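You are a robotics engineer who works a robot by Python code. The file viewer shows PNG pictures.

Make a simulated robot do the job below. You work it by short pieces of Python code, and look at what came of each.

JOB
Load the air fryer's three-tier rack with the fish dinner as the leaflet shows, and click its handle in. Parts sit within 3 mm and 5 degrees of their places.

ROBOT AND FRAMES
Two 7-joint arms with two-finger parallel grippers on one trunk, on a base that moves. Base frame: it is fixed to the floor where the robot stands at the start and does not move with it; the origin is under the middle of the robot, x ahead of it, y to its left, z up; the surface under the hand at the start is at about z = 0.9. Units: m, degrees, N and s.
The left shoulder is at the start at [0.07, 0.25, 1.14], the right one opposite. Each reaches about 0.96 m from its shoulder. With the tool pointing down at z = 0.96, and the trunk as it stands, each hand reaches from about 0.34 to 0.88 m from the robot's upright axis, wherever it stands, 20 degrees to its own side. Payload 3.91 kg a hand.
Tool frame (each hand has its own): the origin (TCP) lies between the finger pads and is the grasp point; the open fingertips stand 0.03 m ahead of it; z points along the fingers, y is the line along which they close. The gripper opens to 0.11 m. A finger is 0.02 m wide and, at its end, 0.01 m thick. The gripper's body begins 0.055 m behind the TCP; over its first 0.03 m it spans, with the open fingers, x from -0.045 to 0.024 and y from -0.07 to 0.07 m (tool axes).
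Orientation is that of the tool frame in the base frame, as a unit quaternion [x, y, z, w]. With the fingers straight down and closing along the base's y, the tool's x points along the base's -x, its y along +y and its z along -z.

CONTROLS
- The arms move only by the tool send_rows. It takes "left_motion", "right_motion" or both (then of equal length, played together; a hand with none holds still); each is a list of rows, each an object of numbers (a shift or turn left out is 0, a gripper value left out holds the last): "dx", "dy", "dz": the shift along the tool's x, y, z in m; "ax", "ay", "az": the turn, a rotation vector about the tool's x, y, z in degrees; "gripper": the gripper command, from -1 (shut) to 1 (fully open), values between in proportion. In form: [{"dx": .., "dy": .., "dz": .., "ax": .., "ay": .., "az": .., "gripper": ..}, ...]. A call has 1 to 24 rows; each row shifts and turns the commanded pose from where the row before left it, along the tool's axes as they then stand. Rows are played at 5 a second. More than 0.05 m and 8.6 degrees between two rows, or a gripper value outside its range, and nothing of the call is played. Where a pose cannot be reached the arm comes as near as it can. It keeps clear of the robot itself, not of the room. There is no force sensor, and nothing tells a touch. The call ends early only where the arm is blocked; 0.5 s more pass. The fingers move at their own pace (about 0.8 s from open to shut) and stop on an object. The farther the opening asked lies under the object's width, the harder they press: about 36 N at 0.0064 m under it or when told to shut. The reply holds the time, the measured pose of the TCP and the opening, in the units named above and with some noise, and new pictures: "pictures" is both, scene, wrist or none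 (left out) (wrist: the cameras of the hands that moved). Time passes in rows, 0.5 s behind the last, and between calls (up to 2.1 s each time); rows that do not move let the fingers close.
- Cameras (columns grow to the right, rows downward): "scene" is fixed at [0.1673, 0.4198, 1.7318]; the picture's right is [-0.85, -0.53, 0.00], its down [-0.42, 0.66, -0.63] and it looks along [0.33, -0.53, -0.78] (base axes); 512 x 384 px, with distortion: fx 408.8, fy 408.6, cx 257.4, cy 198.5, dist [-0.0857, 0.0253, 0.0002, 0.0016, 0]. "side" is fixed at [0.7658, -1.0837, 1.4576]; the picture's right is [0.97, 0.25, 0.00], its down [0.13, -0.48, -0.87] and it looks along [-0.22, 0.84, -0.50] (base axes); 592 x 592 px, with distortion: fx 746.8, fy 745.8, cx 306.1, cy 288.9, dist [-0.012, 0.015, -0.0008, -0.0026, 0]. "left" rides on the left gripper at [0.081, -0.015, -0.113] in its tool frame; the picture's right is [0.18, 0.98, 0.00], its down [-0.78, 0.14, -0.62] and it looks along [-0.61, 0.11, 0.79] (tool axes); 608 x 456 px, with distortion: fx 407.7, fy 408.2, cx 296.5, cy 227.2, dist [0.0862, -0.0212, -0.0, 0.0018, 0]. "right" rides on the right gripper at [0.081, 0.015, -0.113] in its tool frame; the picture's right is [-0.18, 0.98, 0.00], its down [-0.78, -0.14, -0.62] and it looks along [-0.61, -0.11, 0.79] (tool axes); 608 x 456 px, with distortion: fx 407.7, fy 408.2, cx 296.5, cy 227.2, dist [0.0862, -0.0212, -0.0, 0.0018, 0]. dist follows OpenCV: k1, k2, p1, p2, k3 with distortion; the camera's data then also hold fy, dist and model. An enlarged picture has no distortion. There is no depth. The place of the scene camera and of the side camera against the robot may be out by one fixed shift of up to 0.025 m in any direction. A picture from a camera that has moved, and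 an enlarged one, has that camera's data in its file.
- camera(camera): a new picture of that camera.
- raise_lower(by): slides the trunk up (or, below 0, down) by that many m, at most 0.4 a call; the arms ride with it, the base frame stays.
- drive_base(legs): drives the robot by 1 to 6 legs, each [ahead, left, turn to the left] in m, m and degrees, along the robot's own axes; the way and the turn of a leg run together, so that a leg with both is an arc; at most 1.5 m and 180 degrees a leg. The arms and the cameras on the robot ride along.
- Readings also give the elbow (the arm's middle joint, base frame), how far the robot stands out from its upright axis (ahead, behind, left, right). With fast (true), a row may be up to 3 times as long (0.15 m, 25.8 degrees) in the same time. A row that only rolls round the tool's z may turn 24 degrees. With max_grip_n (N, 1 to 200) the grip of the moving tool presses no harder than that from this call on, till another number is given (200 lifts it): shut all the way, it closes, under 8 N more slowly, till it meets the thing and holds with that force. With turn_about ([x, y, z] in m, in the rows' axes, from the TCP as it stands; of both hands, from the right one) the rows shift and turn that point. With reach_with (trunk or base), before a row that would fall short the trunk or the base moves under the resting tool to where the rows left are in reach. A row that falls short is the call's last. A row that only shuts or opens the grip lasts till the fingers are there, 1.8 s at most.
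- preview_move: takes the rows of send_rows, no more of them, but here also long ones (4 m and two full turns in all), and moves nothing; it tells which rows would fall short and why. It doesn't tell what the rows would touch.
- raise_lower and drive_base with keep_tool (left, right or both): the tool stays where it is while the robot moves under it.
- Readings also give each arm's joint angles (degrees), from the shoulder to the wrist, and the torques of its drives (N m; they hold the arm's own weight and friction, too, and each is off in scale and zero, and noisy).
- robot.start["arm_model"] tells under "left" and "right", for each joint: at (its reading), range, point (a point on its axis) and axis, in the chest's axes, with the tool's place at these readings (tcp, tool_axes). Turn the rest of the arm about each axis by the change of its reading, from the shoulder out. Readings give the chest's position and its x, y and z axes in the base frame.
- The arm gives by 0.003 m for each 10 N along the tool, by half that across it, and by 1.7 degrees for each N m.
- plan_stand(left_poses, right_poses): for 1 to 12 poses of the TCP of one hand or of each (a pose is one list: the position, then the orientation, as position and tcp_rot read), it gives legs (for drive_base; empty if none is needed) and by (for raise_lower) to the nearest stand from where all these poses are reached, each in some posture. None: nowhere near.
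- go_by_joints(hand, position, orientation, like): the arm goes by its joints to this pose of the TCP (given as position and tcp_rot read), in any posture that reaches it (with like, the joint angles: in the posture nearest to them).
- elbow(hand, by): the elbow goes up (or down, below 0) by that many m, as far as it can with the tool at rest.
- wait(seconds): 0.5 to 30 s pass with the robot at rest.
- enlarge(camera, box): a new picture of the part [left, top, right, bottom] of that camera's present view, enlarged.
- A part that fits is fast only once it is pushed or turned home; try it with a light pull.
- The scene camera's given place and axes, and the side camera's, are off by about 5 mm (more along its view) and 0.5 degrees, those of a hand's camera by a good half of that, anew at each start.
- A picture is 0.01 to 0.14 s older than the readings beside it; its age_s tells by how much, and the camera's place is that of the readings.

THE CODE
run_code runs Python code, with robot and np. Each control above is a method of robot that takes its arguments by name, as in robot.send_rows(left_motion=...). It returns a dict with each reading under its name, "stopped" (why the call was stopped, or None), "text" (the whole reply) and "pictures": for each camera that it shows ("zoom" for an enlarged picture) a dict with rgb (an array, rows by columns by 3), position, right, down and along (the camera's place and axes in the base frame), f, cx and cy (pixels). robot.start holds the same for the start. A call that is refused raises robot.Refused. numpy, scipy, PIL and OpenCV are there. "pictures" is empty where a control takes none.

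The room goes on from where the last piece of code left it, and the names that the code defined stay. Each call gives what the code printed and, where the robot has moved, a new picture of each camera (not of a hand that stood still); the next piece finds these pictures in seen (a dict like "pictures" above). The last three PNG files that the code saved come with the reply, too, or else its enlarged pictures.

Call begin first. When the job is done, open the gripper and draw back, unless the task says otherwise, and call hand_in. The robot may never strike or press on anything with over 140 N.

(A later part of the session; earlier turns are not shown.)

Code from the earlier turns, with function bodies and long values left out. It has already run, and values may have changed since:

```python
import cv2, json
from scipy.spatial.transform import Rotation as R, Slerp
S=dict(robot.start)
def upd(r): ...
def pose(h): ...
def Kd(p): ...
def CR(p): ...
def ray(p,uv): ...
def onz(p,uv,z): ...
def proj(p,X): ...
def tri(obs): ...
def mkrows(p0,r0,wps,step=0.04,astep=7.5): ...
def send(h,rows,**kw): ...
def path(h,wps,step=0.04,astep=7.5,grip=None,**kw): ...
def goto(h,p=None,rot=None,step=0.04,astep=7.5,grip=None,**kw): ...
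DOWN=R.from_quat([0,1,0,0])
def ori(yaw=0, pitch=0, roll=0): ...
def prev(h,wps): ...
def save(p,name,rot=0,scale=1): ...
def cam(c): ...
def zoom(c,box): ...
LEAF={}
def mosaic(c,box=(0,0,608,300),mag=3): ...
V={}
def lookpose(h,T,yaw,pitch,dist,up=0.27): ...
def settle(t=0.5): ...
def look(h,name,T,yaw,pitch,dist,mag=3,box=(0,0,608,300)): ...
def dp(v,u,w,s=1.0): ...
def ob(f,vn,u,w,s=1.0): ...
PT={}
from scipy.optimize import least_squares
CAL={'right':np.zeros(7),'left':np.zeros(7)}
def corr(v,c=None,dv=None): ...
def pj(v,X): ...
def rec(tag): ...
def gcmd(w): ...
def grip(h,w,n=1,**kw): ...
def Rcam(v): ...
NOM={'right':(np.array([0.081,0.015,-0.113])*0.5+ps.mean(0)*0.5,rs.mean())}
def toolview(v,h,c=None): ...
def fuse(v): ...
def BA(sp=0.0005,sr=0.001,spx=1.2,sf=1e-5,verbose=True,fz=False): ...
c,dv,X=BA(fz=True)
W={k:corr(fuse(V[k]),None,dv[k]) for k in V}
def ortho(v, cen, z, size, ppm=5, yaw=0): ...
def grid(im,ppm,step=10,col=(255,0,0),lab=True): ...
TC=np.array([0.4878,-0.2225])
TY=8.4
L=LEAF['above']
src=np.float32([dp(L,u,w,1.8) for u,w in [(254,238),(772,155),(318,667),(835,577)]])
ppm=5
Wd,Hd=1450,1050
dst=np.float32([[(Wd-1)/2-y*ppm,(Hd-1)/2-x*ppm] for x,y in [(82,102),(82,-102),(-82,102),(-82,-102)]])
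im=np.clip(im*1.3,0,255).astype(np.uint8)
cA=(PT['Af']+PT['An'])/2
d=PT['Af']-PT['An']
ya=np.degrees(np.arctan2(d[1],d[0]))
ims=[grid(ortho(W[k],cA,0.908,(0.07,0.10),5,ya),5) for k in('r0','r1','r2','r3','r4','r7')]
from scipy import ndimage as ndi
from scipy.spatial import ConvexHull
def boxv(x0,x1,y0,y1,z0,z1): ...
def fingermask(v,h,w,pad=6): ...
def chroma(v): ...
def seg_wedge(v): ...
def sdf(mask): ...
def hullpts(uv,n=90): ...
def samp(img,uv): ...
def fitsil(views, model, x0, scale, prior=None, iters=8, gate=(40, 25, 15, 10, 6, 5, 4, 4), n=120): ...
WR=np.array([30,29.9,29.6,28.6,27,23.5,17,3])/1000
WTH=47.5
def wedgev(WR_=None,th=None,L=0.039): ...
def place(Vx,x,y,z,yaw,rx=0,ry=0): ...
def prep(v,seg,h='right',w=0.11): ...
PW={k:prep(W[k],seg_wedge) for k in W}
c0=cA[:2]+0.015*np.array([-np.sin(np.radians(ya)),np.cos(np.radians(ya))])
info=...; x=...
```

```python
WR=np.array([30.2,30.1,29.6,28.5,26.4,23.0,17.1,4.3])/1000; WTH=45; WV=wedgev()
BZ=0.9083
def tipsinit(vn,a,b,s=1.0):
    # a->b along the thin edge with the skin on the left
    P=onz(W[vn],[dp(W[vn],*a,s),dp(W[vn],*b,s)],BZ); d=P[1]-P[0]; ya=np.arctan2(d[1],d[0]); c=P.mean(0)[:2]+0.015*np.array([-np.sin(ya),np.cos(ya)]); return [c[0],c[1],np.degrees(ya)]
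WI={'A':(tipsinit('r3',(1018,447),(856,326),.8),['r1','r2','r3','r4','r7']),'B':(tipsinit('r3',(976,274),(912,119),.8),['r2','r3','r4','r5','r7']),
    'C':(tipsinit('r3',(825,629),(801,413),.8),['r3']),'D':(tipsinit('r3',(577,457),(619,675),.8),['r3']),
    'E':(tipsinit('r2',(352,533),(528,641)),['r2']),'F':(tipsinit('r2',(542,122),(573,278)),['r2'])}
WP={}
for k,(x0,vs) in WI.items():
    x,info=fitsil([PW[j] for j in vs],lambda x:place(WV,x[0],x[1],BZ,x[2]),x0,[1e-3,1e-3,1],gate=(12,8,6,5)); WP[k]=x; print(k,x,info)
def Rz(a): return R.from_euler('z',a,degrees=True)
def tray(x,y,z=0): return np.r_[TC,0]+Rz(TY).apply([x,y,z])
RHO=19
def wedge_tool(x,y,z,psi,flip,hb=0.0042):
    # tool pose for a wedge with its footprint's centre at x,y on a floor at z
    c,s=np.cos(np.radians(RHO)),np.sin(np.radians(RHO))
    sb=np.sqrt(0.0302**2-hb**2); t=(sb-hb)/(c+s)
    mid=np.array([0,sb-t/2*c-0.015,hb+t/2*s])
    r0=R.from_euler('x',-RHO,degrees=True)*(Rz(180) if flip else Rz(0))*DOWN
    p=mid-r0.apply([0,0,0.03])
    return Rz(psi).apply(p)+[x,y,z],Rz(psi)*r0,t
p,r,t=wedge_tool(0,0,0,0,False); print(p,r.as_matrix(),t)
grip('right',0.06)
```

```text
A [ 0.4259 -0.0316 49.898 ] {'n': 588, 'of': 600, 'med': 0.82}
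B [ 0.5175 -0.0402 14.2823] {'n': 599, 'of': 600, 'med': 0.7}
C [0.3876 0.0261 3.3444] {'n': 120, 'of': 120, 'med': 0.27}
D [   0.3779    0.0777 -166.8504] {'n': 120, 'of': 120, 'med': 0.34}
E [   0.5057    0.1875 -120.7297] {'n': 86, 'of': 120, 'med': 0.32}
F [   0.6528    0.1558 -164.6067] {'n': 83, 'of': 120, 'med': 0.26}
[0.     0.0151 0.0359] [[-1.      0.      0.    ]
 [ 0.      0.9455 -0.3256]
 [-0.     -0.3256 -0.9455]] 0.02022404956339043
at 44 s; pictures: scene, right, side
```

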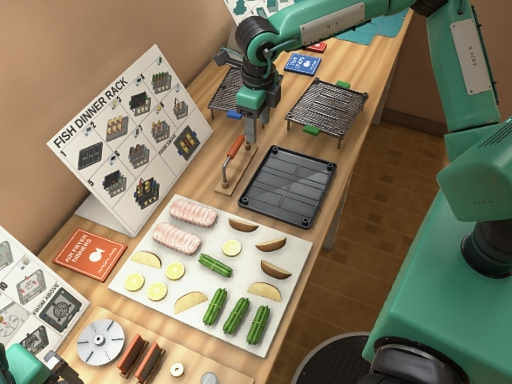

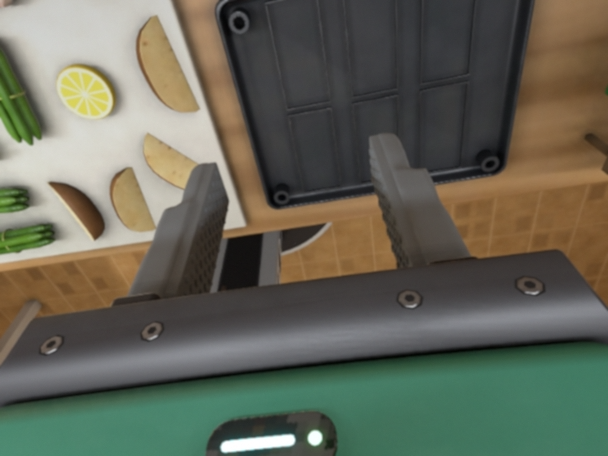

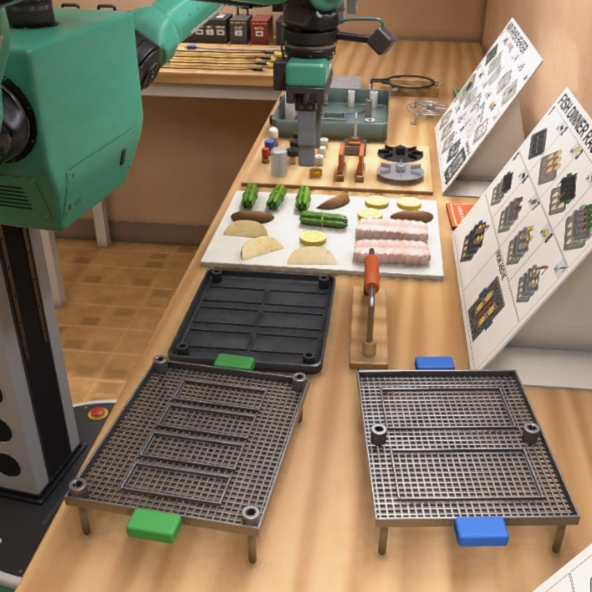

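```python
CMD={h:pose(h) for h in('left','right')}
def meas(h,pic=None):
    v=cam(h) if pic is None else pic; p,rr=pose(h)
    if h not in NOM: return p,rr
    r1=Rcam(v)*NOM[h][1].inv(); r2=R.from_rotvec((rr*r1.inv()).as_rotvec()*0.4)*r1
    p1=np.array(v['position'])-r2.apply(NOM[h][0])
    return 0.68*p1+0.32*p,r2
def resync(h): CMD[h]=meas(h)
def interp(p0,r0,wps,step,astep,ease=True,n=None):
    Ps=[np.array(p0,float)];Rs=[r0]
    for w in wps:
        Ps.append(Ps[-1] if w[0] is None else np.array(w[0],float)); Rs.append(Rs[-1] if w[1] is None else w[1])
    L=np.r_[0,np.cumsum([max(np.linalg.norm(Ps[i+1]-Ps[i])/step,np.degrees((Rs[i].inv()*Rs[i+1]).magnitude())/astep,1e-6) for i in range(len(wps))])]
    if n is None: n=max(1,int(np.ceil(L[-1]))); n+=(2 if ease and n>1 else 0)
    wv=np.ones(n)
    if ease and n>=4: wv[[0,-1]]=1/3; wv[[1,-2]]=2/3
    t=np.cumsum(wv)/wv.sum()*L[-1]; out=[]
    for ti in t:
        i=min(np.searchsorted(L,ti-1e-9)-1,len(wps)-1); i=max(i,0); f=(ti-L[i])/(L[i+1]-L[i])
        out.append((Ps[i]*(1-f)+Ps[i+1]*f,Rs[i]*R.from_rotvec((Rs[i].inv()*Rs[i+1]).as_rotvec()*f)))
    return out
def torows(p,r,seq):
    rows=[]
    for p1,r1 in seq:
        d=r.inv().apply(p1-p); a=np.degrees((r.inv()*r1).as_rotvec())
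        rows.append(dict(dx=float(d[0]),dy=float(d[1]),dz=float(d[2]),ax=float(a[0]),ay=float(a[1]),az=float(a[2]))); p,r=p1,r1
    return rows
def mv(h,wps,step=0.03,astep=7,w=None,gain=0.2,quiet=False,**kw):
    if isinstance(wps,tuple): wps=[wps]
    seq=interp(*CMD[h],wps,step,astep); rows=torows(*CMD[h],seq)
    if w is not None: rows[0]['gripper']=gcmd(w)
    try: r=send(h,rows,**kw)
    except RuntimeError: resync(h); raise
    CMD[h]=seq[-1]; p,rr=meas(h); e=p-CMD[h][0]; er=(rr*CMD[h][1].inv()).as_rotvec()
    if np.linalg.norm(e)>0.006 or np.linalg.norm(er)>0.03: print('!! large error',e*1000,np.degrees(er),r['text'][:300])
    elif gain: CMD[h]=(CMD[h][0]+gain*e,R.from_rotvec(er*gain)*CMD[h][1])
    if not quiet: print(h,'at',p,'err',np.round(e*1000,1),np.round(np.degrees(er),2),'w',S[h+'_gripper_width'],'j',np.round(S[h+'_joint angles']).astype(int))
    return p,rr
def pv(h,wps):
    p,r=CMD[h]; return robot.preview_move(**{h+'_motion':torows(p,r,wps)})['text']
def up(p,dz): return np.array(p,float)+[0,0,dz]
def lineoff(v,cen,yaw,z,lines,oc=None,ppm=8,half=3.5):
    # lines: (axis,c,lo,hi) in mm in the local frame; axis 0: line at x=c running along y
    out=[]; g=cv2.cvtColor(v['rgb'],cv2.COLOR_RGB2GRAY).astype(np.float32)
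    for ax,c,lo,hi in lines:
        s=np.arange(-half,half+1e-9,1/ppm); t=np.arange(lo,hi,0.5); ss,tt=np.meshgrid(c+s,t)
        P=np.stack([ss,tt,0*ss] if ax==0 else [tt,ss,0*ss],-1).reshape(-1,3)/1000; P=Rz(yaw).apply(P)+[cen[0],cen[1],z]
        uv=pj(v,P); im=samp(g,uv).reshape(ss.shape); bad=(uv[:,0]<0)|(uv[:,1]<0)|(uv[:,0]>g.shape[1]-1)|(uv[:,1]>g.shape[0]-1)
        if oc is not None: bad|=samp(oc.astype(np.float32),uv)>0
        ok=~bad.reshape(ss.shape).any(1)
        if ok.sum()<12: out.append(np.nan); continue
        pr=np.median(im[ok],0); gr=np.abs(np.gradient(pr)); idx=np.where(gr>0.3*gr.max())[0]; out.append((s[idx[0]]+s[idx[-1]])/2)
    return np.array(out)
TL=[(1,y+sy*20,x-35,x+35) for y in(-60,0,60) for sy in(-1,1) for x in(-46,46)]+[(0,sx*89,y-15,y+15) for y in(-60,0,60) for sx in(-1,1)]
A=[];b=[]
for k in W:
    o=lineoff(W[k],TC,TY,0.904,TL,PW[k][2]); cl=Rz(-TY).apply(W[k]['position']-np.r_[TC,0.904])*1000
    for (ax,c_,lo,hi),oo in zip(TL,o):
        if np.isnan(oo): continue
        m_=(lo+hi)/2
        A.append([1,0,-m_*np.pi/180,-(cl[0]-c_)/cl[2]] if ax==0 else [0,1,m_*np.pi/180,-(cl[1]-c_)/cl[2]]); b.append(oo)
A=np.array(A);b=np.array(b); s=least_squares(lambda x:A@x-b,np.zeros(4),loss='soft_l1',f_scale=0.3); print('tray dx,dy,dyaw,dz',s.x,np.median(np.abs(s.fun)),len(b))
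TC=tray(s.x[0]/1000,s.x[1]/1000)[:2]; TY+=s.x[2]; print(TC,TY)
for k in 'ABCDEF':
    flip=k in 'DEF'; p,r,t=wedge_tool(*WP[k][:2],BZ,WP[k][2],flip)
    print(k,pv('right',[(np.array([0.5,-0.1,1.1]),ori(-80)),(np.array([0.5,-0.1,1.1]),ori(0)),(up(p,0.08),r),(p,r)]))
```

```text
tray dx,dy,dyaw,dz [-0.7707  0.1876 -0.06   -0.6601] 0.25126523722075333 121
[ 0.487  -0.2224] 8.339984943686892
A every row is in reach
B every row is in reach
C every row is in reach
D every row is in reach
E every row is in reach
F every row is in reach
at 44 s; pictures: scene, side
```

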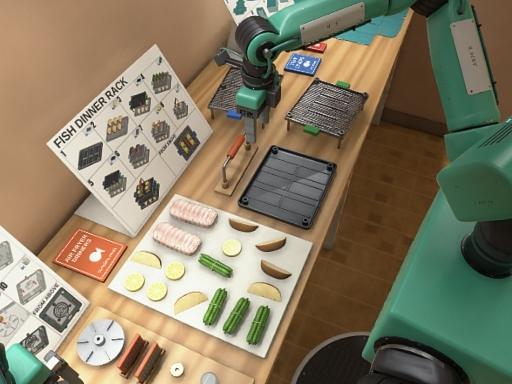

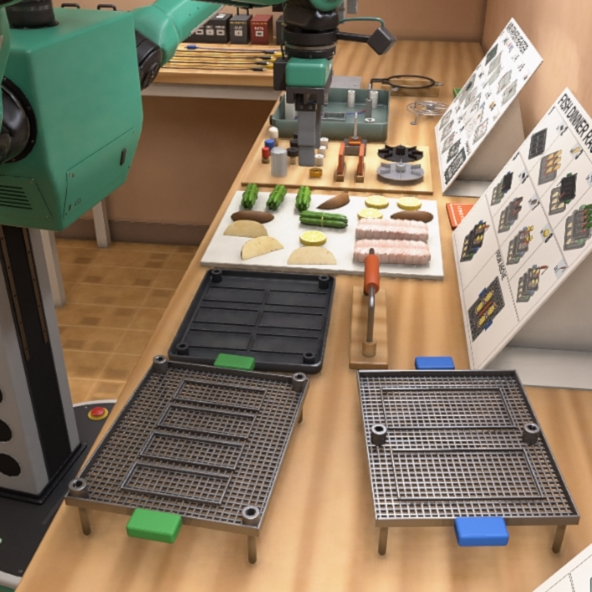

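```python
TZ=0.903
resync('right')
def shot(h,box=(140,0,450,300),mag=2.0):
    settle(); v=mosaic(h,box,mag); f=fuse(v); c=corr(f); c['h']=h; c['w']=S[h+'_gripper_width']
    M=Rcam(f)*NOM[h][1].inv(); c['tool']=(np.array(f['position'])-M.apply(NOM[h][0]),M); return c
def overlay(v,Vs,cols=((255,0,0),(0,0,255),(0,200,0))):
    im=v['rgb'].copy()
    for i,Vx in enumerate(Vs):
        uv=pj(v,Vx); hv=uv[ConvexHull(uv).vertices]; cv2.polylines(im,[np.round(hv*16).astype(np.int32)],True,cols[i%len(cols)],1,cv2.LINE_AA,4)
    return im
def fitflat(v,Vx,seg,x0,z,gate=(30,20,12,8,6,5)):
    return fitsil([prep(v,seg,v['h'],v['w'])],lambda x:place(Vx,x[0],x[1],z,x[2]),x0,[1e-3,1e-3,1],gate=gate)
p,r,t=wedge_tool(*WP['B'][:2],BZ,WP['B'][2],False)
mv('right',[([0.52,-0.12,1.10],ori(-85)),(up(p,0.10),ori(10))],w=0.030)
mv('right',[(up(p,0.06),r),(up(p,0.025),r)],step=0.02)
v=shot('right'); x,info=fitflat(v,WV,seg_wedge,WP['B'],BZ); print(x,info,(x-WP['B'])*[1000,1000,1])
save(overlay(v,[place(WV,*x[:2],BZ,x[2])]),'a.png',2,1.5)
```

```text
right at [ 0.5119 -0.0265  1.0438] err [-1.9 -1.  -0.3] [-0.1  -0.13  0.  ] w 0.0297 j [ 112   23 -102  105  -71   82 -111]
right at [ 0.5134 -0.0263  0.9707] err [-0.3 -0.8  1.6] [ 0.1   0.13 -0.14] w 0.0297 j [ 111   12 -111  103  -79   88 -108]
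few edge points
[ 0.5175 -0.0402 14.2823] {'n': 5, 'of': 120, 'med': 20.56} [0. 0. 0.]
at 53 s; pictures: scene, right, side, a.png
```

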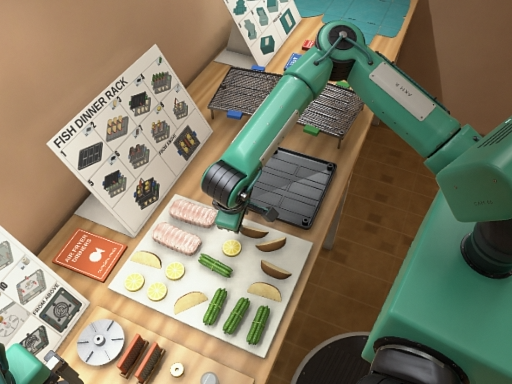

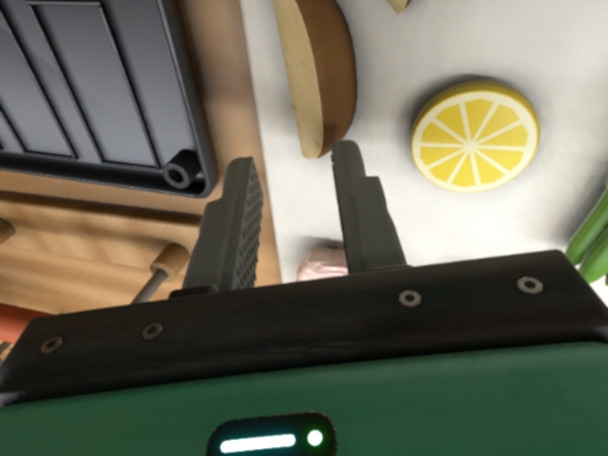

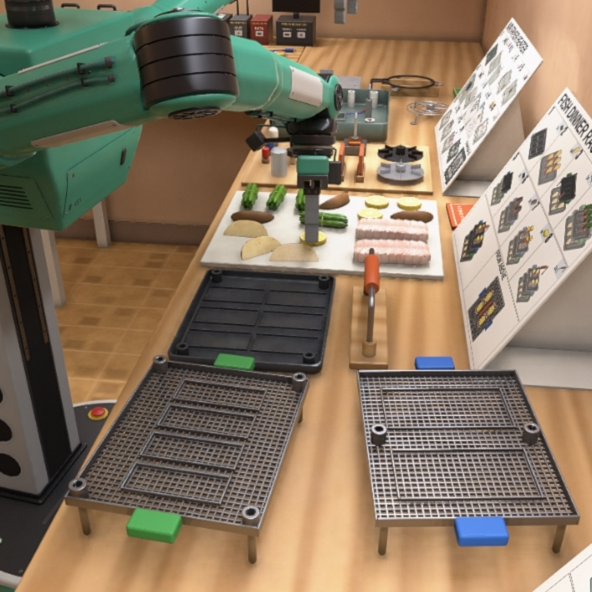

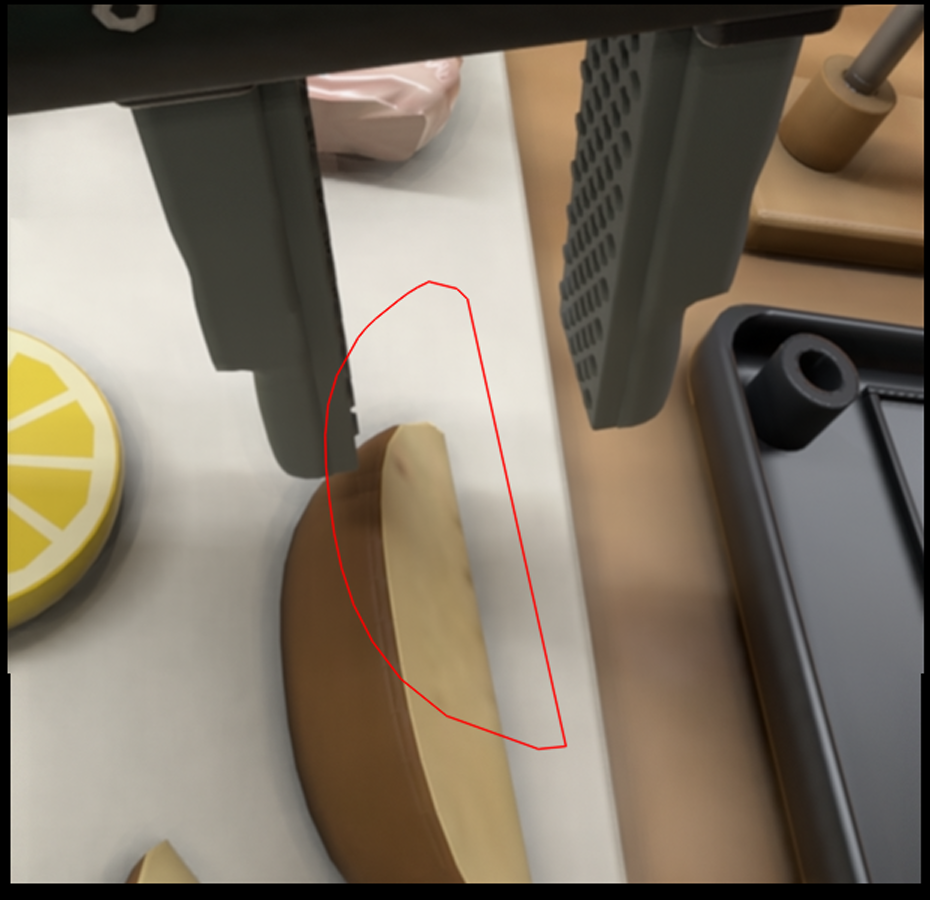

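```python
mv('right',(up(CMD['right'][0],0.06),None))
pp,rr=lookpose('right',[0.47,-0.03,0.9],8,-10,0.42)
mv('right',(pp,rr))
v=shot('right',(0,0,608,300),3)
x,info=fitflat(v,WV,seg_wedge,WP['B']+[-0.028,0.002,-4],BZ); print(x,info,(x-WP['B'])*[1000,1000,1]); WP['B']=x
save(overlay(v,[place(WV,*WP[k][:2],BZ,WP[k][2]) for k in WP]),'a.png',2)
s0=robot.start['pictures']['side']['rgb'].astype(int); s1=cam('side')['rgb'].astype(int)
save(np.hstack([s1[150:592,50:592],np.clip(np.abs(s1-s0)*3,0,255)[150:592,50:592]]).astype(np.uint8),'b.png',0,1.5)
```

```text
right at [ 0.5137 -0.027   1.0301] err [-0.  -1.2  0.7] [ 0.04  0.17 -0.12] w 0.0297 j [ 116   13 -108  102  -74   92 -111]
right at [ 0.4365 -0.0224  1.1845] err [-1.6 -2.2  0.7] [ 0.01 -0.04  0.09] w 0.0297 j [ 122   22  -92  103  -49   96 -106]
[ 0.4871 -0.0368 14.6488] {'n': 120, 'of': 120, 'med': 0.35} [-30.3714   3.396    0.3665]
at 57 s; pictures: scene, right, side, a.png, b.png
```

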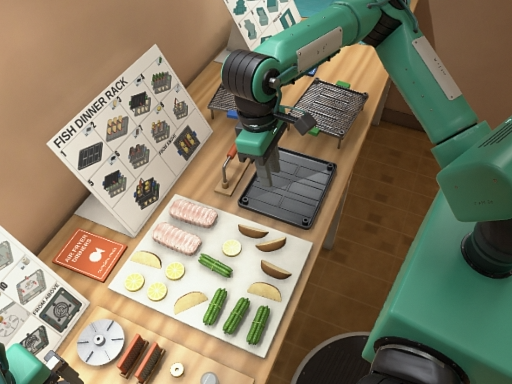

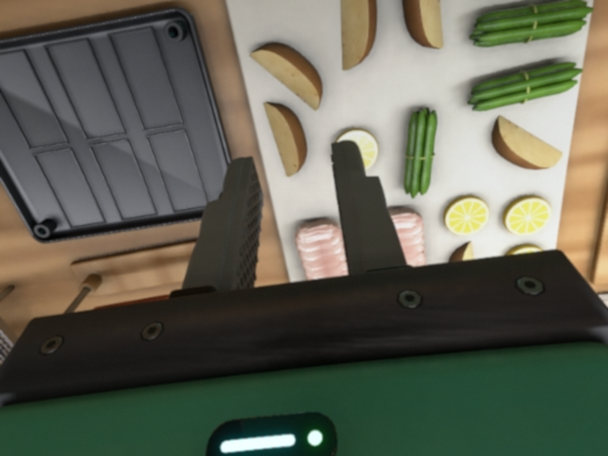

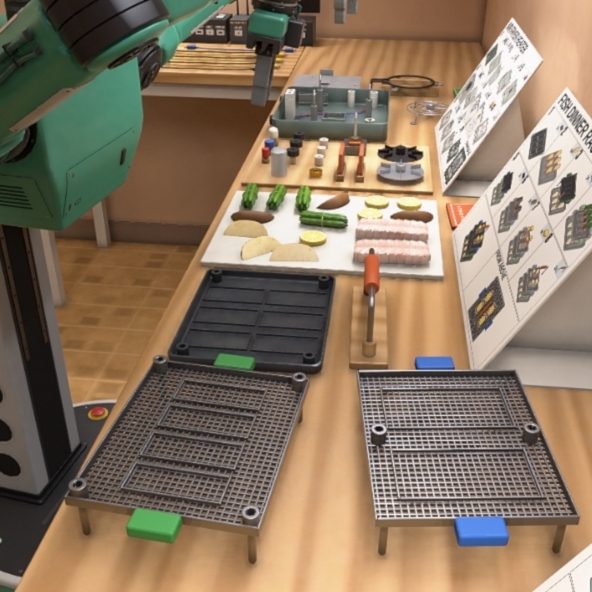

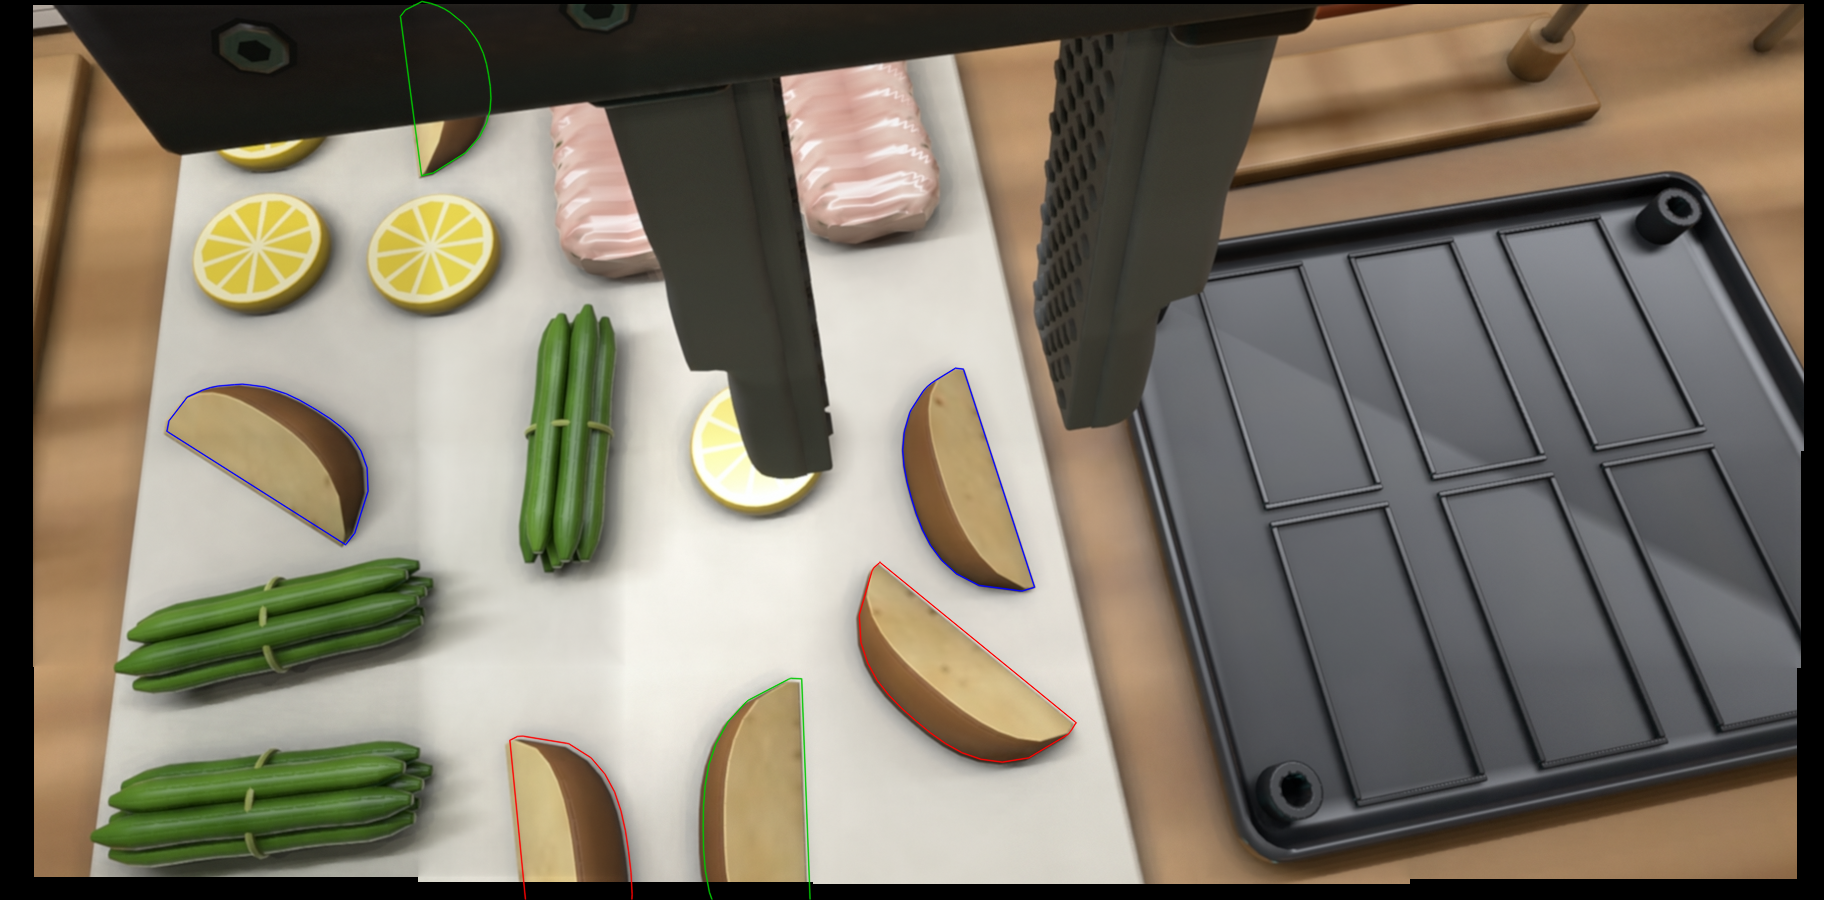

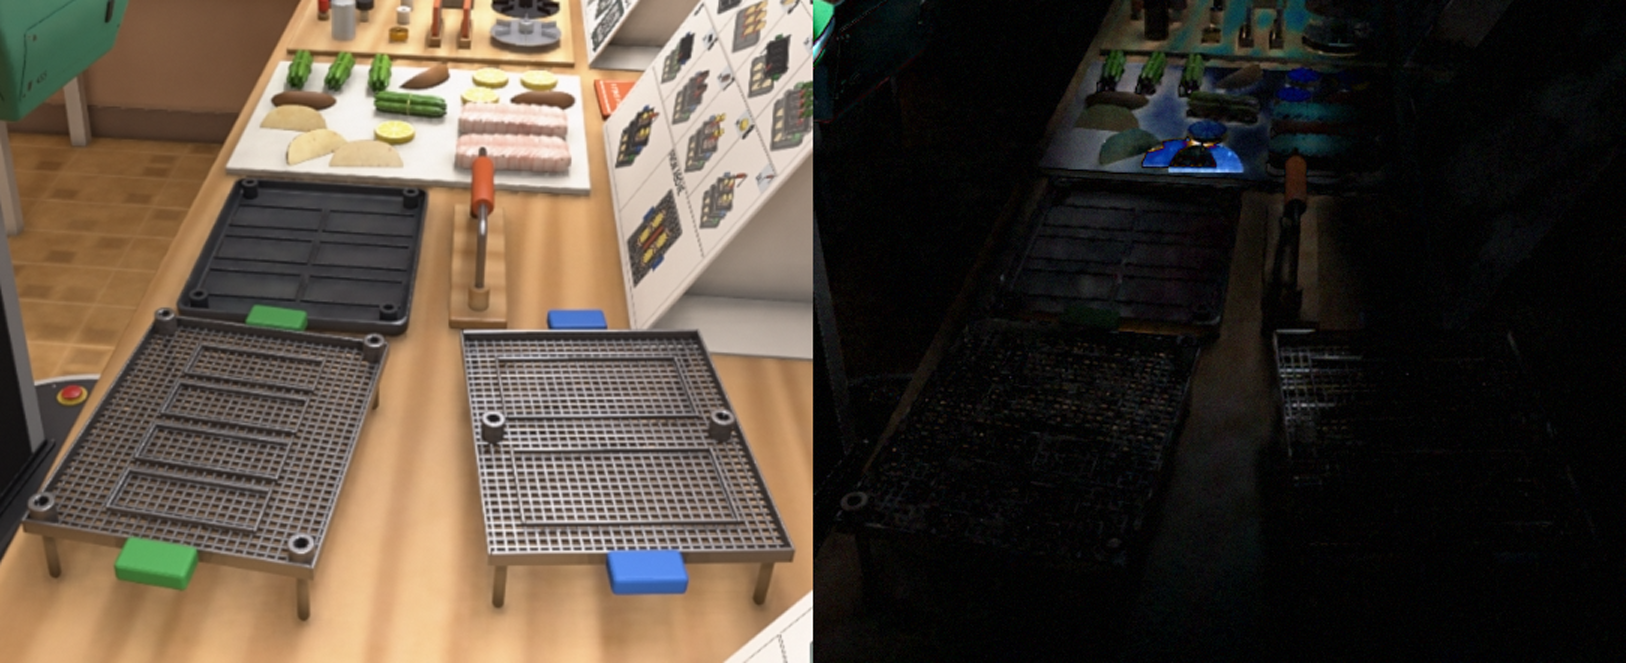

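```python
HB=0.005
def rel(h,v,pt,rt,g=1.0,gr=0.6,**kw):
    # move so that the tool, seen at v['tool'], gets to pt,rt
    pm,rm=v['tool']; pc,rc=CMD[h]
    CMD[h]=(pc+g*(pm-pc),R.from_rotvec((rm*rc.inv()).as_rotvec()*gr)*rc)
    return mv(h,(pt,rt),gain=0,**kw)
def wedge_approach(k,flip):
    p,r,t=wedge_tool(*WP[k][:2],BZ,WP[k][2],flip,HB)
    mv('right',[(up(p,0.08),r),(up(p,0.03),r)],step=0.025,w=0.0265)
    v=shot('right'); x,info=fitflat(v,WV,seg_wedge,WP[k],BZ); d=(x-WP[k])*[1000,1000,1]; print('hover',x,info,d)
    if info['n']<40 or np.abs(d).max()>4 or info['med']>2:
        save(overlay(v,[place(WV,*x[:2],BZ,x[2])]),'a.png',2,1.5); raise RuntimeError('wedge not where expected')
    WP[k]=x; p,r,t=wedge_tool(*x[:2],BZ,x[2],flip,HB)
    rel('right',v,p,r,g=0.8,step=0.008)
    v=shot('right'); x,info=fitflat(v,WV,seg_wedge,WP[k],BZ); print('down',x,info,(x-WP[k])*[1000,1000,1])
    p,r,t=wedge_tool(*x[:2],BZ,x[2],flip,HB); print('tool off',(v['tool'][0]-p)*1000)
    save(overlay(v,[place(WV,*x[:2],BZ,x[2])]),'a.png',2,1.5); WP[k]=x
    return v,p,r
v,p,r=wedge_approach('B',False)
save(zoom('side',[250,200,340,290]),'b.png',0,1.5)
```

```text
right at [ 0.4833 -0.0218  0.9742] err [ 0.1  0.2 -0.7] [-0.01 -0.17  0.29] w 0.0269 j [ 112   12 -110  108  -79   88 -105]
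hover [ 0.487  -0.0372 14.884 ] {'n': 103, 'of': 120, 'med': 0.65} [-0.0813 -0.3619  0.2352]
right at [ 0.481  -0.0224  0.9451] err [-2.1 -0.1  0.3] [ 0.01 -0.05 -0.01] w 0.0268 j [ 110   11 -113  108  -81   85 -103]
down [ 0.4868 -0.0375 14.517 ] {'n': 98, 'of': 120, 'med': 0.55} [-0.1877 -0.3727 -0.367 ]
tool off [-2.4801  0.3426  0.1725]
at 62 s; pictures: scene, right, side, a.png, b.png
```

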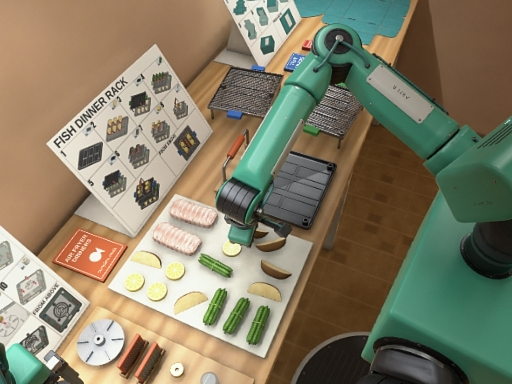

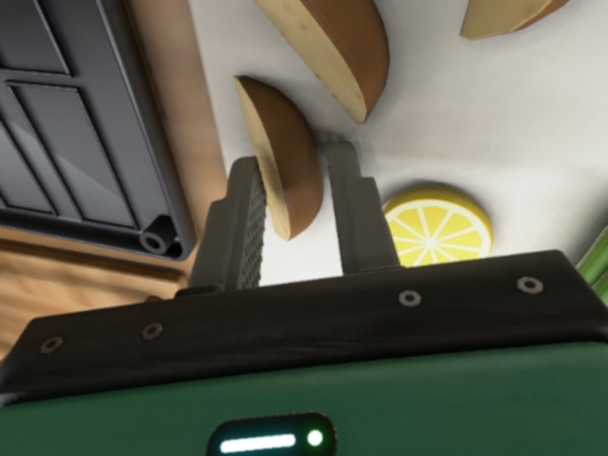

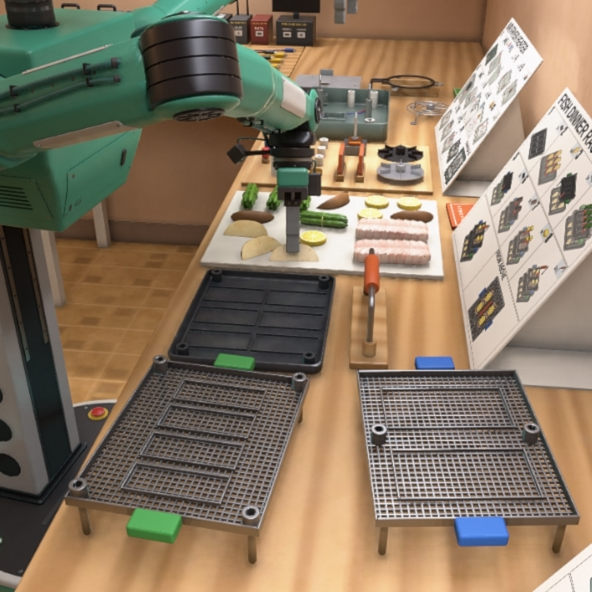

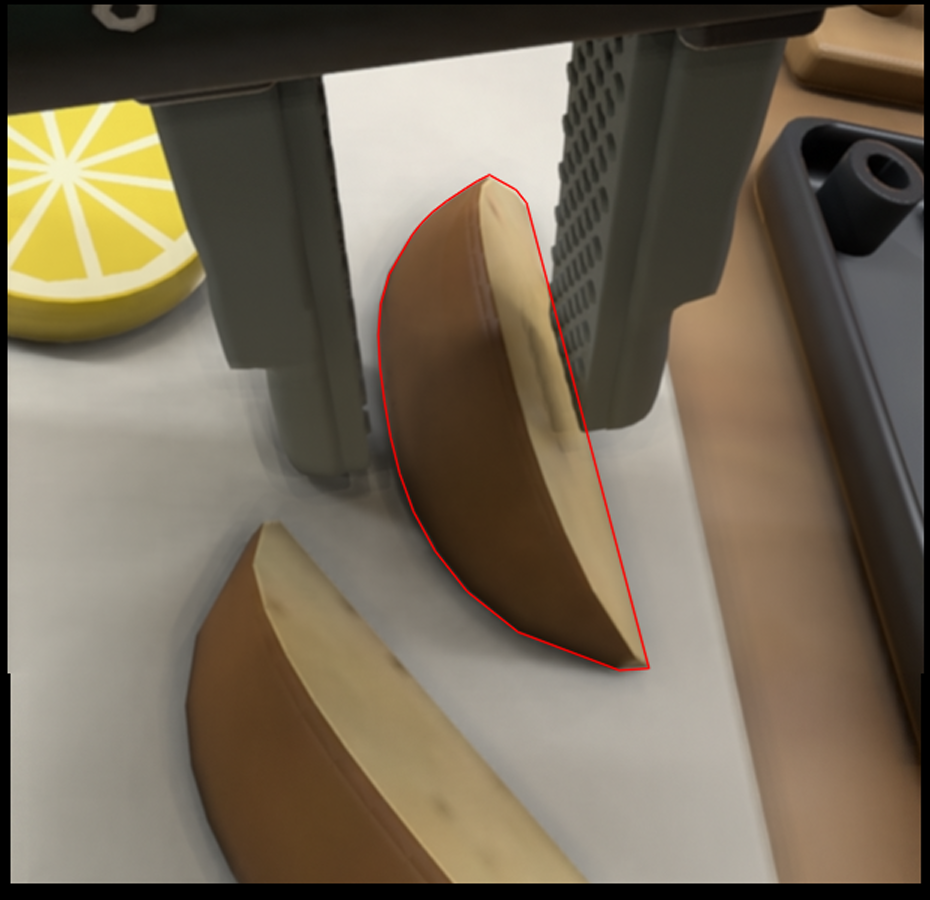

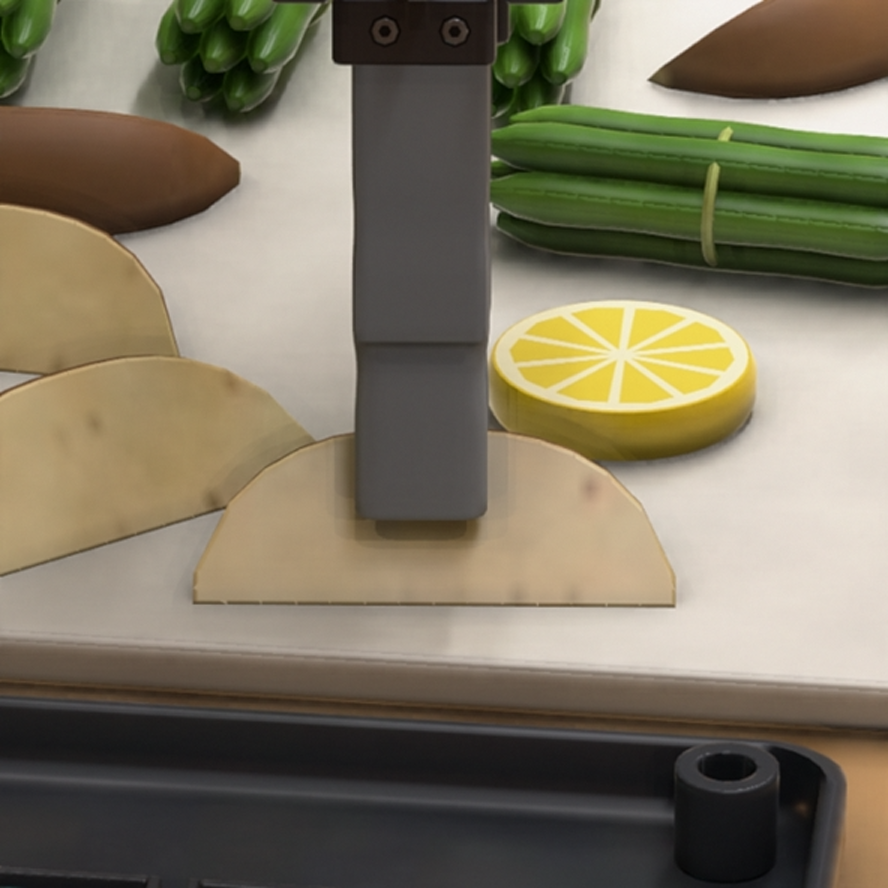

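```python
rel('right',v,p,r,g=0.8)
def eul(r):
    a=r.as_euler('xyz',degrees=True); return a
def fit6(v,Vx,seg,p0,r0,prior=(0.003,0.003,0.003,6,6,6),gate=(20,12,8,6,5,4)):
    x,info=fitsil([prep(v,seg,v['h'],v['w'])],lambda x:(R.from_rotvec(x[3:],degrees=True)*r0).apply(Vx)+p0+x[:3],np.zeros(6),[1e-3]*3+[1]*3,prior=np.array(prior)/2,gate=gate)
    return p0+x[:3],R.from_rotvec(x[3:],degrees=True)*r0,x,info
def intool(v,p,r): return v['tool'][1].inv().apply(p-v['tool'][0]),v['tool'][1].inv()*r
def inworld(tool,g): return tool[0]+tool[1].apply(g[0]),tool[1]*g[1]
def toolfor(p,r,g): rt=r*g[1].inv(); return p-rt.apply(g[0]),rt
def close_lift(h,Vx,seg,x0,z0,force=8,lift=0.02,prior=(0.003,0.003,0.002,6,6,6)):
    w=grip(h,0,max_grip_n=force); settle(); print('closed at',S[h+'_gripper_width'])
    v=shot(h); x,info=fitflat(v,Vx,seg,x0,z0,gate=(15,10,8,6,5)); print('closed',x,info,(x-x0)*[1000,1000,1])
    g0=intool(v,np.r_[x[:2],z0],Rz(x[2]))
    mv(h,(up(CMD[h][0],lift),None),step=0.007,gain=0)
    v=shot(h); p0,r0=inworld(v['tool'],g0); p1,r1,x,info=fit6(v,Vx,seg,p0,r0,prior); print('lifted',x[:3]*1000,x[3:],info,'w',v['w'])
    save(overlay(v,[r1.apply(Vx)+p1,r0.apply(Vx)+p0]),'a.png',2,1.5)
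    return g0,intool(v,p1,r1)
g0,g1=close_lift('right',WV,seg_wedge,WP['B'],BZ)
save(zoom('side',[250,190,340,280]),'b.png',0,1.5)
```

```text
right at [ 0.483  -0.0219  0.9458] err [-0.   0.8  1. ] [-0.09  0.13 -0.09] w 0.0269 j [ 110   11 -113  108  -80   85 -103]
closed at 0.0194
closed [ 0.4885 -0.0361 14.9321] {'n': 73, 'of': 120, 'med': 0.51} [1.6315 1.4291 0.4151]
right at [ 0.485  -0.0222  0.9658] err [2.1 0.5 0.9] [-0.08  0.3  -0.03] w 0.0195 j [ 111   11 -111  107  -79   87 -104]
lifted [-0.1145 -0.0823 -0.1084] [1.5528 0.     0.6758] {'n': 72, 'of': 120, 'med': 0.26} w 0.0195
at 67 s; pictures: scene, right, side, a.png, b.png
```

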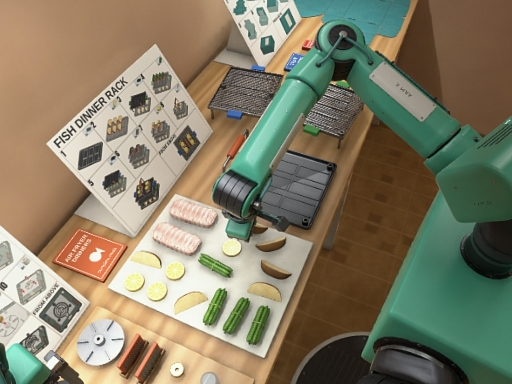

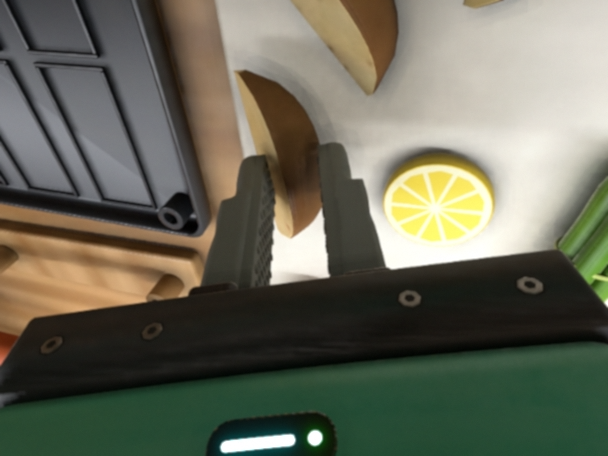

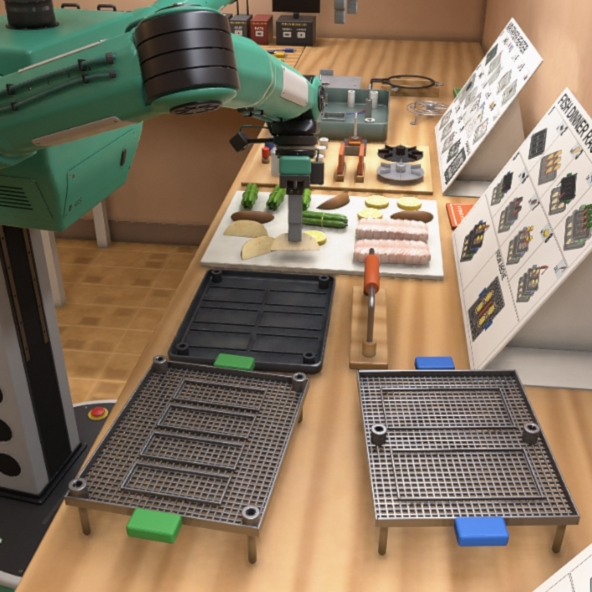

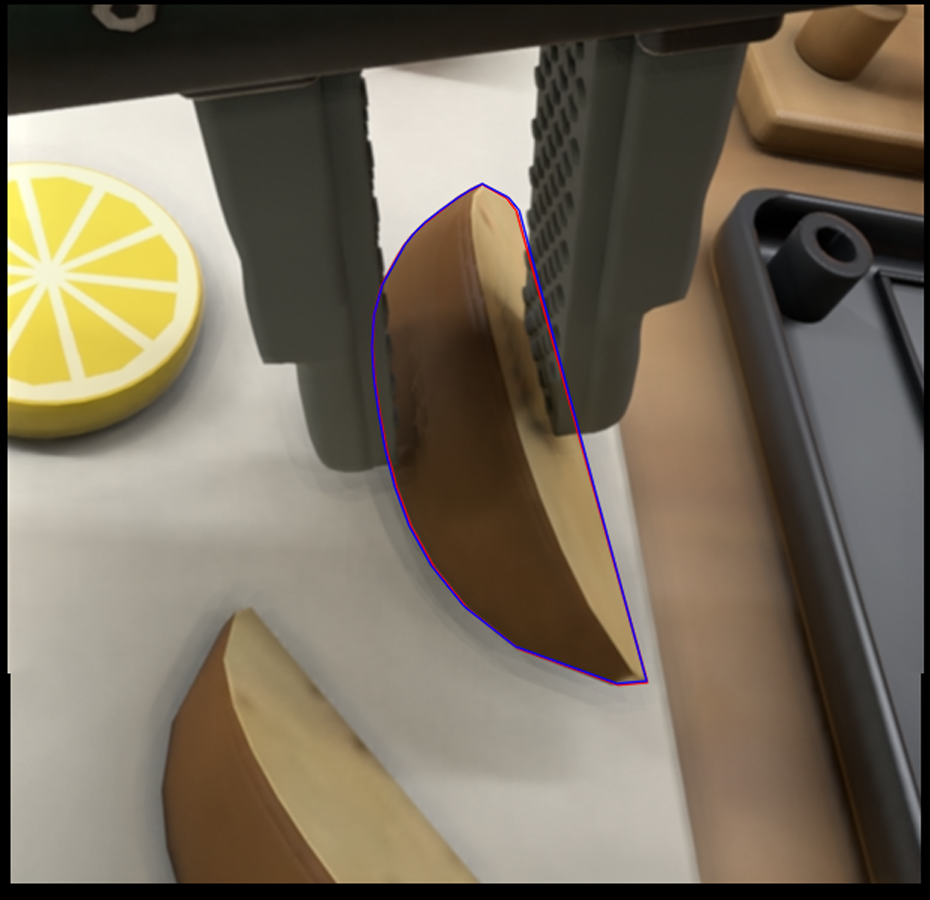

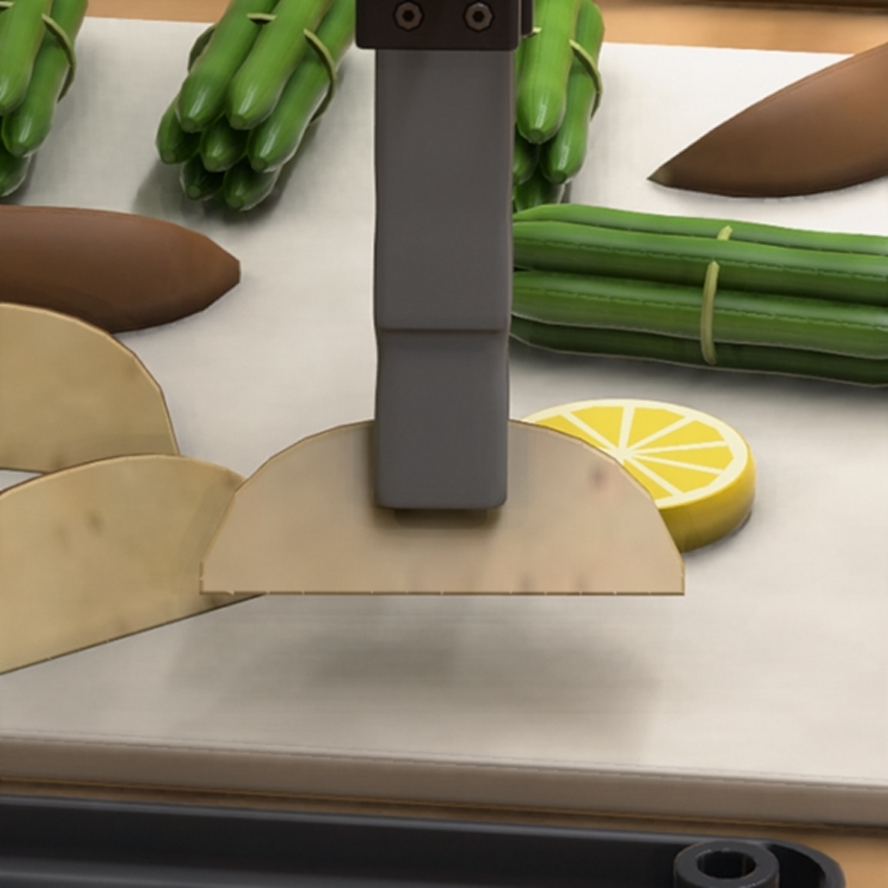

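```python
TL2=[(1,y+sy*20,x+a,x+a+24) for y in(-60,0,60) for sy in(-1,1) for x in(-46,46) for a in(-38,-12,14)]+[(0,sx*89,y-15,y+15) for y in(-60,0,60) for sx in(-1,1)]
TL2+=[(0,sx*3,y-15,y+15) for y in(-60,0,60) for sx in(-1,1)]
def locate(v,cen,yaw,z,lines,oc,half=2.8,dz=True):
    A=[];b=[]; cen=np.array(cen[:2],float); o=lineoff(v,cen,yaw,z,lines,oc,half=half); cl=Rz(-yaw).apply(v['position']-np.r_[cen,z])*1000
    for (ax,c_,lo,hi),oo in zip(lines,o):
        if np.isnan(oo): continue
        m_=(lo+hi)/2; A.append([1,0,-m_*np.pi/180,-(cl[0]-c_)/cl[2]] if ax==0 else [0,1,m_*np.pi/180,-(cl[1]-c_)/cl[2]]); b.append(oo)
    if not b: return cen,yaw,0,'no lines'
    A=np.array(A);b=np.array(b)
    s=least_squares(lambda x:np.r_[(A@x-b)/0.3,x/[1.2,1.2,0.3,0.6 if dz else 0.01]],np.zeros(4),loss='soft_l1')
    return cen+Rz(yaw).apply([s.x[0]/1000,s.x[1]/1000,0])[:2],yaw+s.x[2],s.x[3]/1000,(np.round(s.x,2),int((A[:,0]==1).sum()),int((A[:,1]==1).sum()),round(float(np.median(np.abs(A@s.x-b))),2))
def loc_tray(v):
    oc=fingermask(v,v['h'],v['w'])|(cv2.dilate(seg_wedge(v).astype(np.uint8),np.ones((15,15),np.uint8))>0)
    return locate(v,TC,TY,0.9033,TL2,oc)
def servo_place(h,Vx,seg,g,loc,lx,ly,z,dyaw,heights=(0.008,0.002),tol=0.7,prior=(0.001,0.001,0.001,2,2,2),zend=-0.0003):
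    # the part hovers at heights[0]; returns with it set down
    hs=list(heights)+[zend]; i=0; tries=0
    while True:
        v=shot(h); p0,r0=inworld(v['tool'],g); p1,r1,x,info=fit6(v,Vx,seg,p0,r0,prior)
        if info['n']<25 or np.abs(x[:3]).max()>0.003: save(overlay(v,[r1.apply(Vx)+p1,r0.apply(Vx)+p0]),'a.png',2,1.5); print(x,info); raise RuntimeError('part moved in hand')
        gi=intool(v,p1,r1); c,ya,dz,li=loc(v); pt=np.r_[c,z+dz]+Rz(ya).apply([lx,ly,0]); rt=Rz(ya+dyaw)
        e=Rz(-ya).apply(p1-pt)*1000; er=np.degrees((r1*rt.inv()).as_rotvec())
        print('h',hs[i],'off',np.round(e,1),np.round(er,1),'inhand',np.round(x[:3]*1000,1),np.round(x[3:],1),info['n'],info['med'],'loc',li)
        if i==len(hs)-1: break
        if i<len(hs)-2 or np.linalg.norm(e[:2])<tol or tries>=2: i+=1
        else: tries+=1
        pt_,rt_=toolfor(up(pt,hs[i]),Rz(er[2]*-1)*r1,gi)
        rel(h,v,pt_,rt_,g=1.0,gr=1.0,step=0.004,quiet=True)
    save(overlay(v,[r1.apply(Vx)+p1,rt.apply(Vx)+pt]),'a.png',2,1.5)
    return v
def wedge_carry(g,lx,ly,flip):
    pt,rt=toolfor(tray(lx,ly,TZ),Rz(TY),g); pc,rc=CMD['right']
    hi=0.055; a=np.r_[pc[:2],pt[2]+hi]
    mv('right',(a,None),step=0.015,quiet=True)
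    if flip:
        mid=np.r_[0.47,-0.08,pt[2]+0.09]; y0=eul(rc*DOWN.inv())[2]; y1=TY-180
        f=lambda t:Rz((y1-y0)*t)*rc
        mv('right',[(np.r_[pc[:2],mid[2]],None),(0.5*(np.r_[pc[:2],mid[2]]+mid),f(.33)),(mid,f(.66)),(up(pt,0.09),rt)],step=0.02,astep=6)
    else: mv('right',(up(pt,hi),rt),step=0.02,astep=5)
    mv('right',(up(pt,0.008),rt),step=0.012)
wedge_carry(g0,0.046,-0.06,False)
v=servo_place('right',WV,seg_wedge,g0,loc_tray,0.046,-0.06,TZ,0)
```

```text
right at [ 0.5411 -0.2591  0.9953] err [ 2.6  0.7 -0. ] [-0.19 -0.    0.13] w 0.0195 j [ 118   42 -119  112  -86   90 -124]
right at [ 0.5382 -0.2609  0.9487] err [-0.4 -1.1  0.4] [-0.14  0.04  0.18] w 0.0195 j [ 113   42 -121  113  -90   86 -122]
h 0.008 off [0.  0.2 8.5] [-0.6 -2.1  0.8] inhand [-0.2 -0.1  0.4] [-0.5 -2.1  0.7] 70 0.4 loc (array([-0.44, -1.08,  0.06,  0.34]), 5, 3, 0.11)
h 0.002 off [-0.   1.2  2.7] [ 1.3 -0.9  0. ] inhand [-0.4  0.   0. ] [ 1.6 -1.   0.9] 72 0.39 loc (array([ 0.51, -1.16,  0.03, -0.21]), 4, 4, 0.07)
h 0.002 off [-0.5 -0.2  2.4] [ 1.4 -1.  -0.2] inhand [-0.3  0.   0.1] [ 1.6 -1.1  0.7] 72 0.4 loc (array([-0.51, -0.79,  0.06,  0.19]), 4, 4, 0.04)
h -0.0003 off [-0.2  0.   1.3] [ 1.6 -0.9 -0.1] inhand [-0.3  0.   0.1] [ 1.9 -1.1  0.8] 71 0.38 loc (array([ 1.05, -0.81,  0.07, -0.47]), 4, 4, 0.08)
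at 77 s; pictures: scene, right, side, a.png
```

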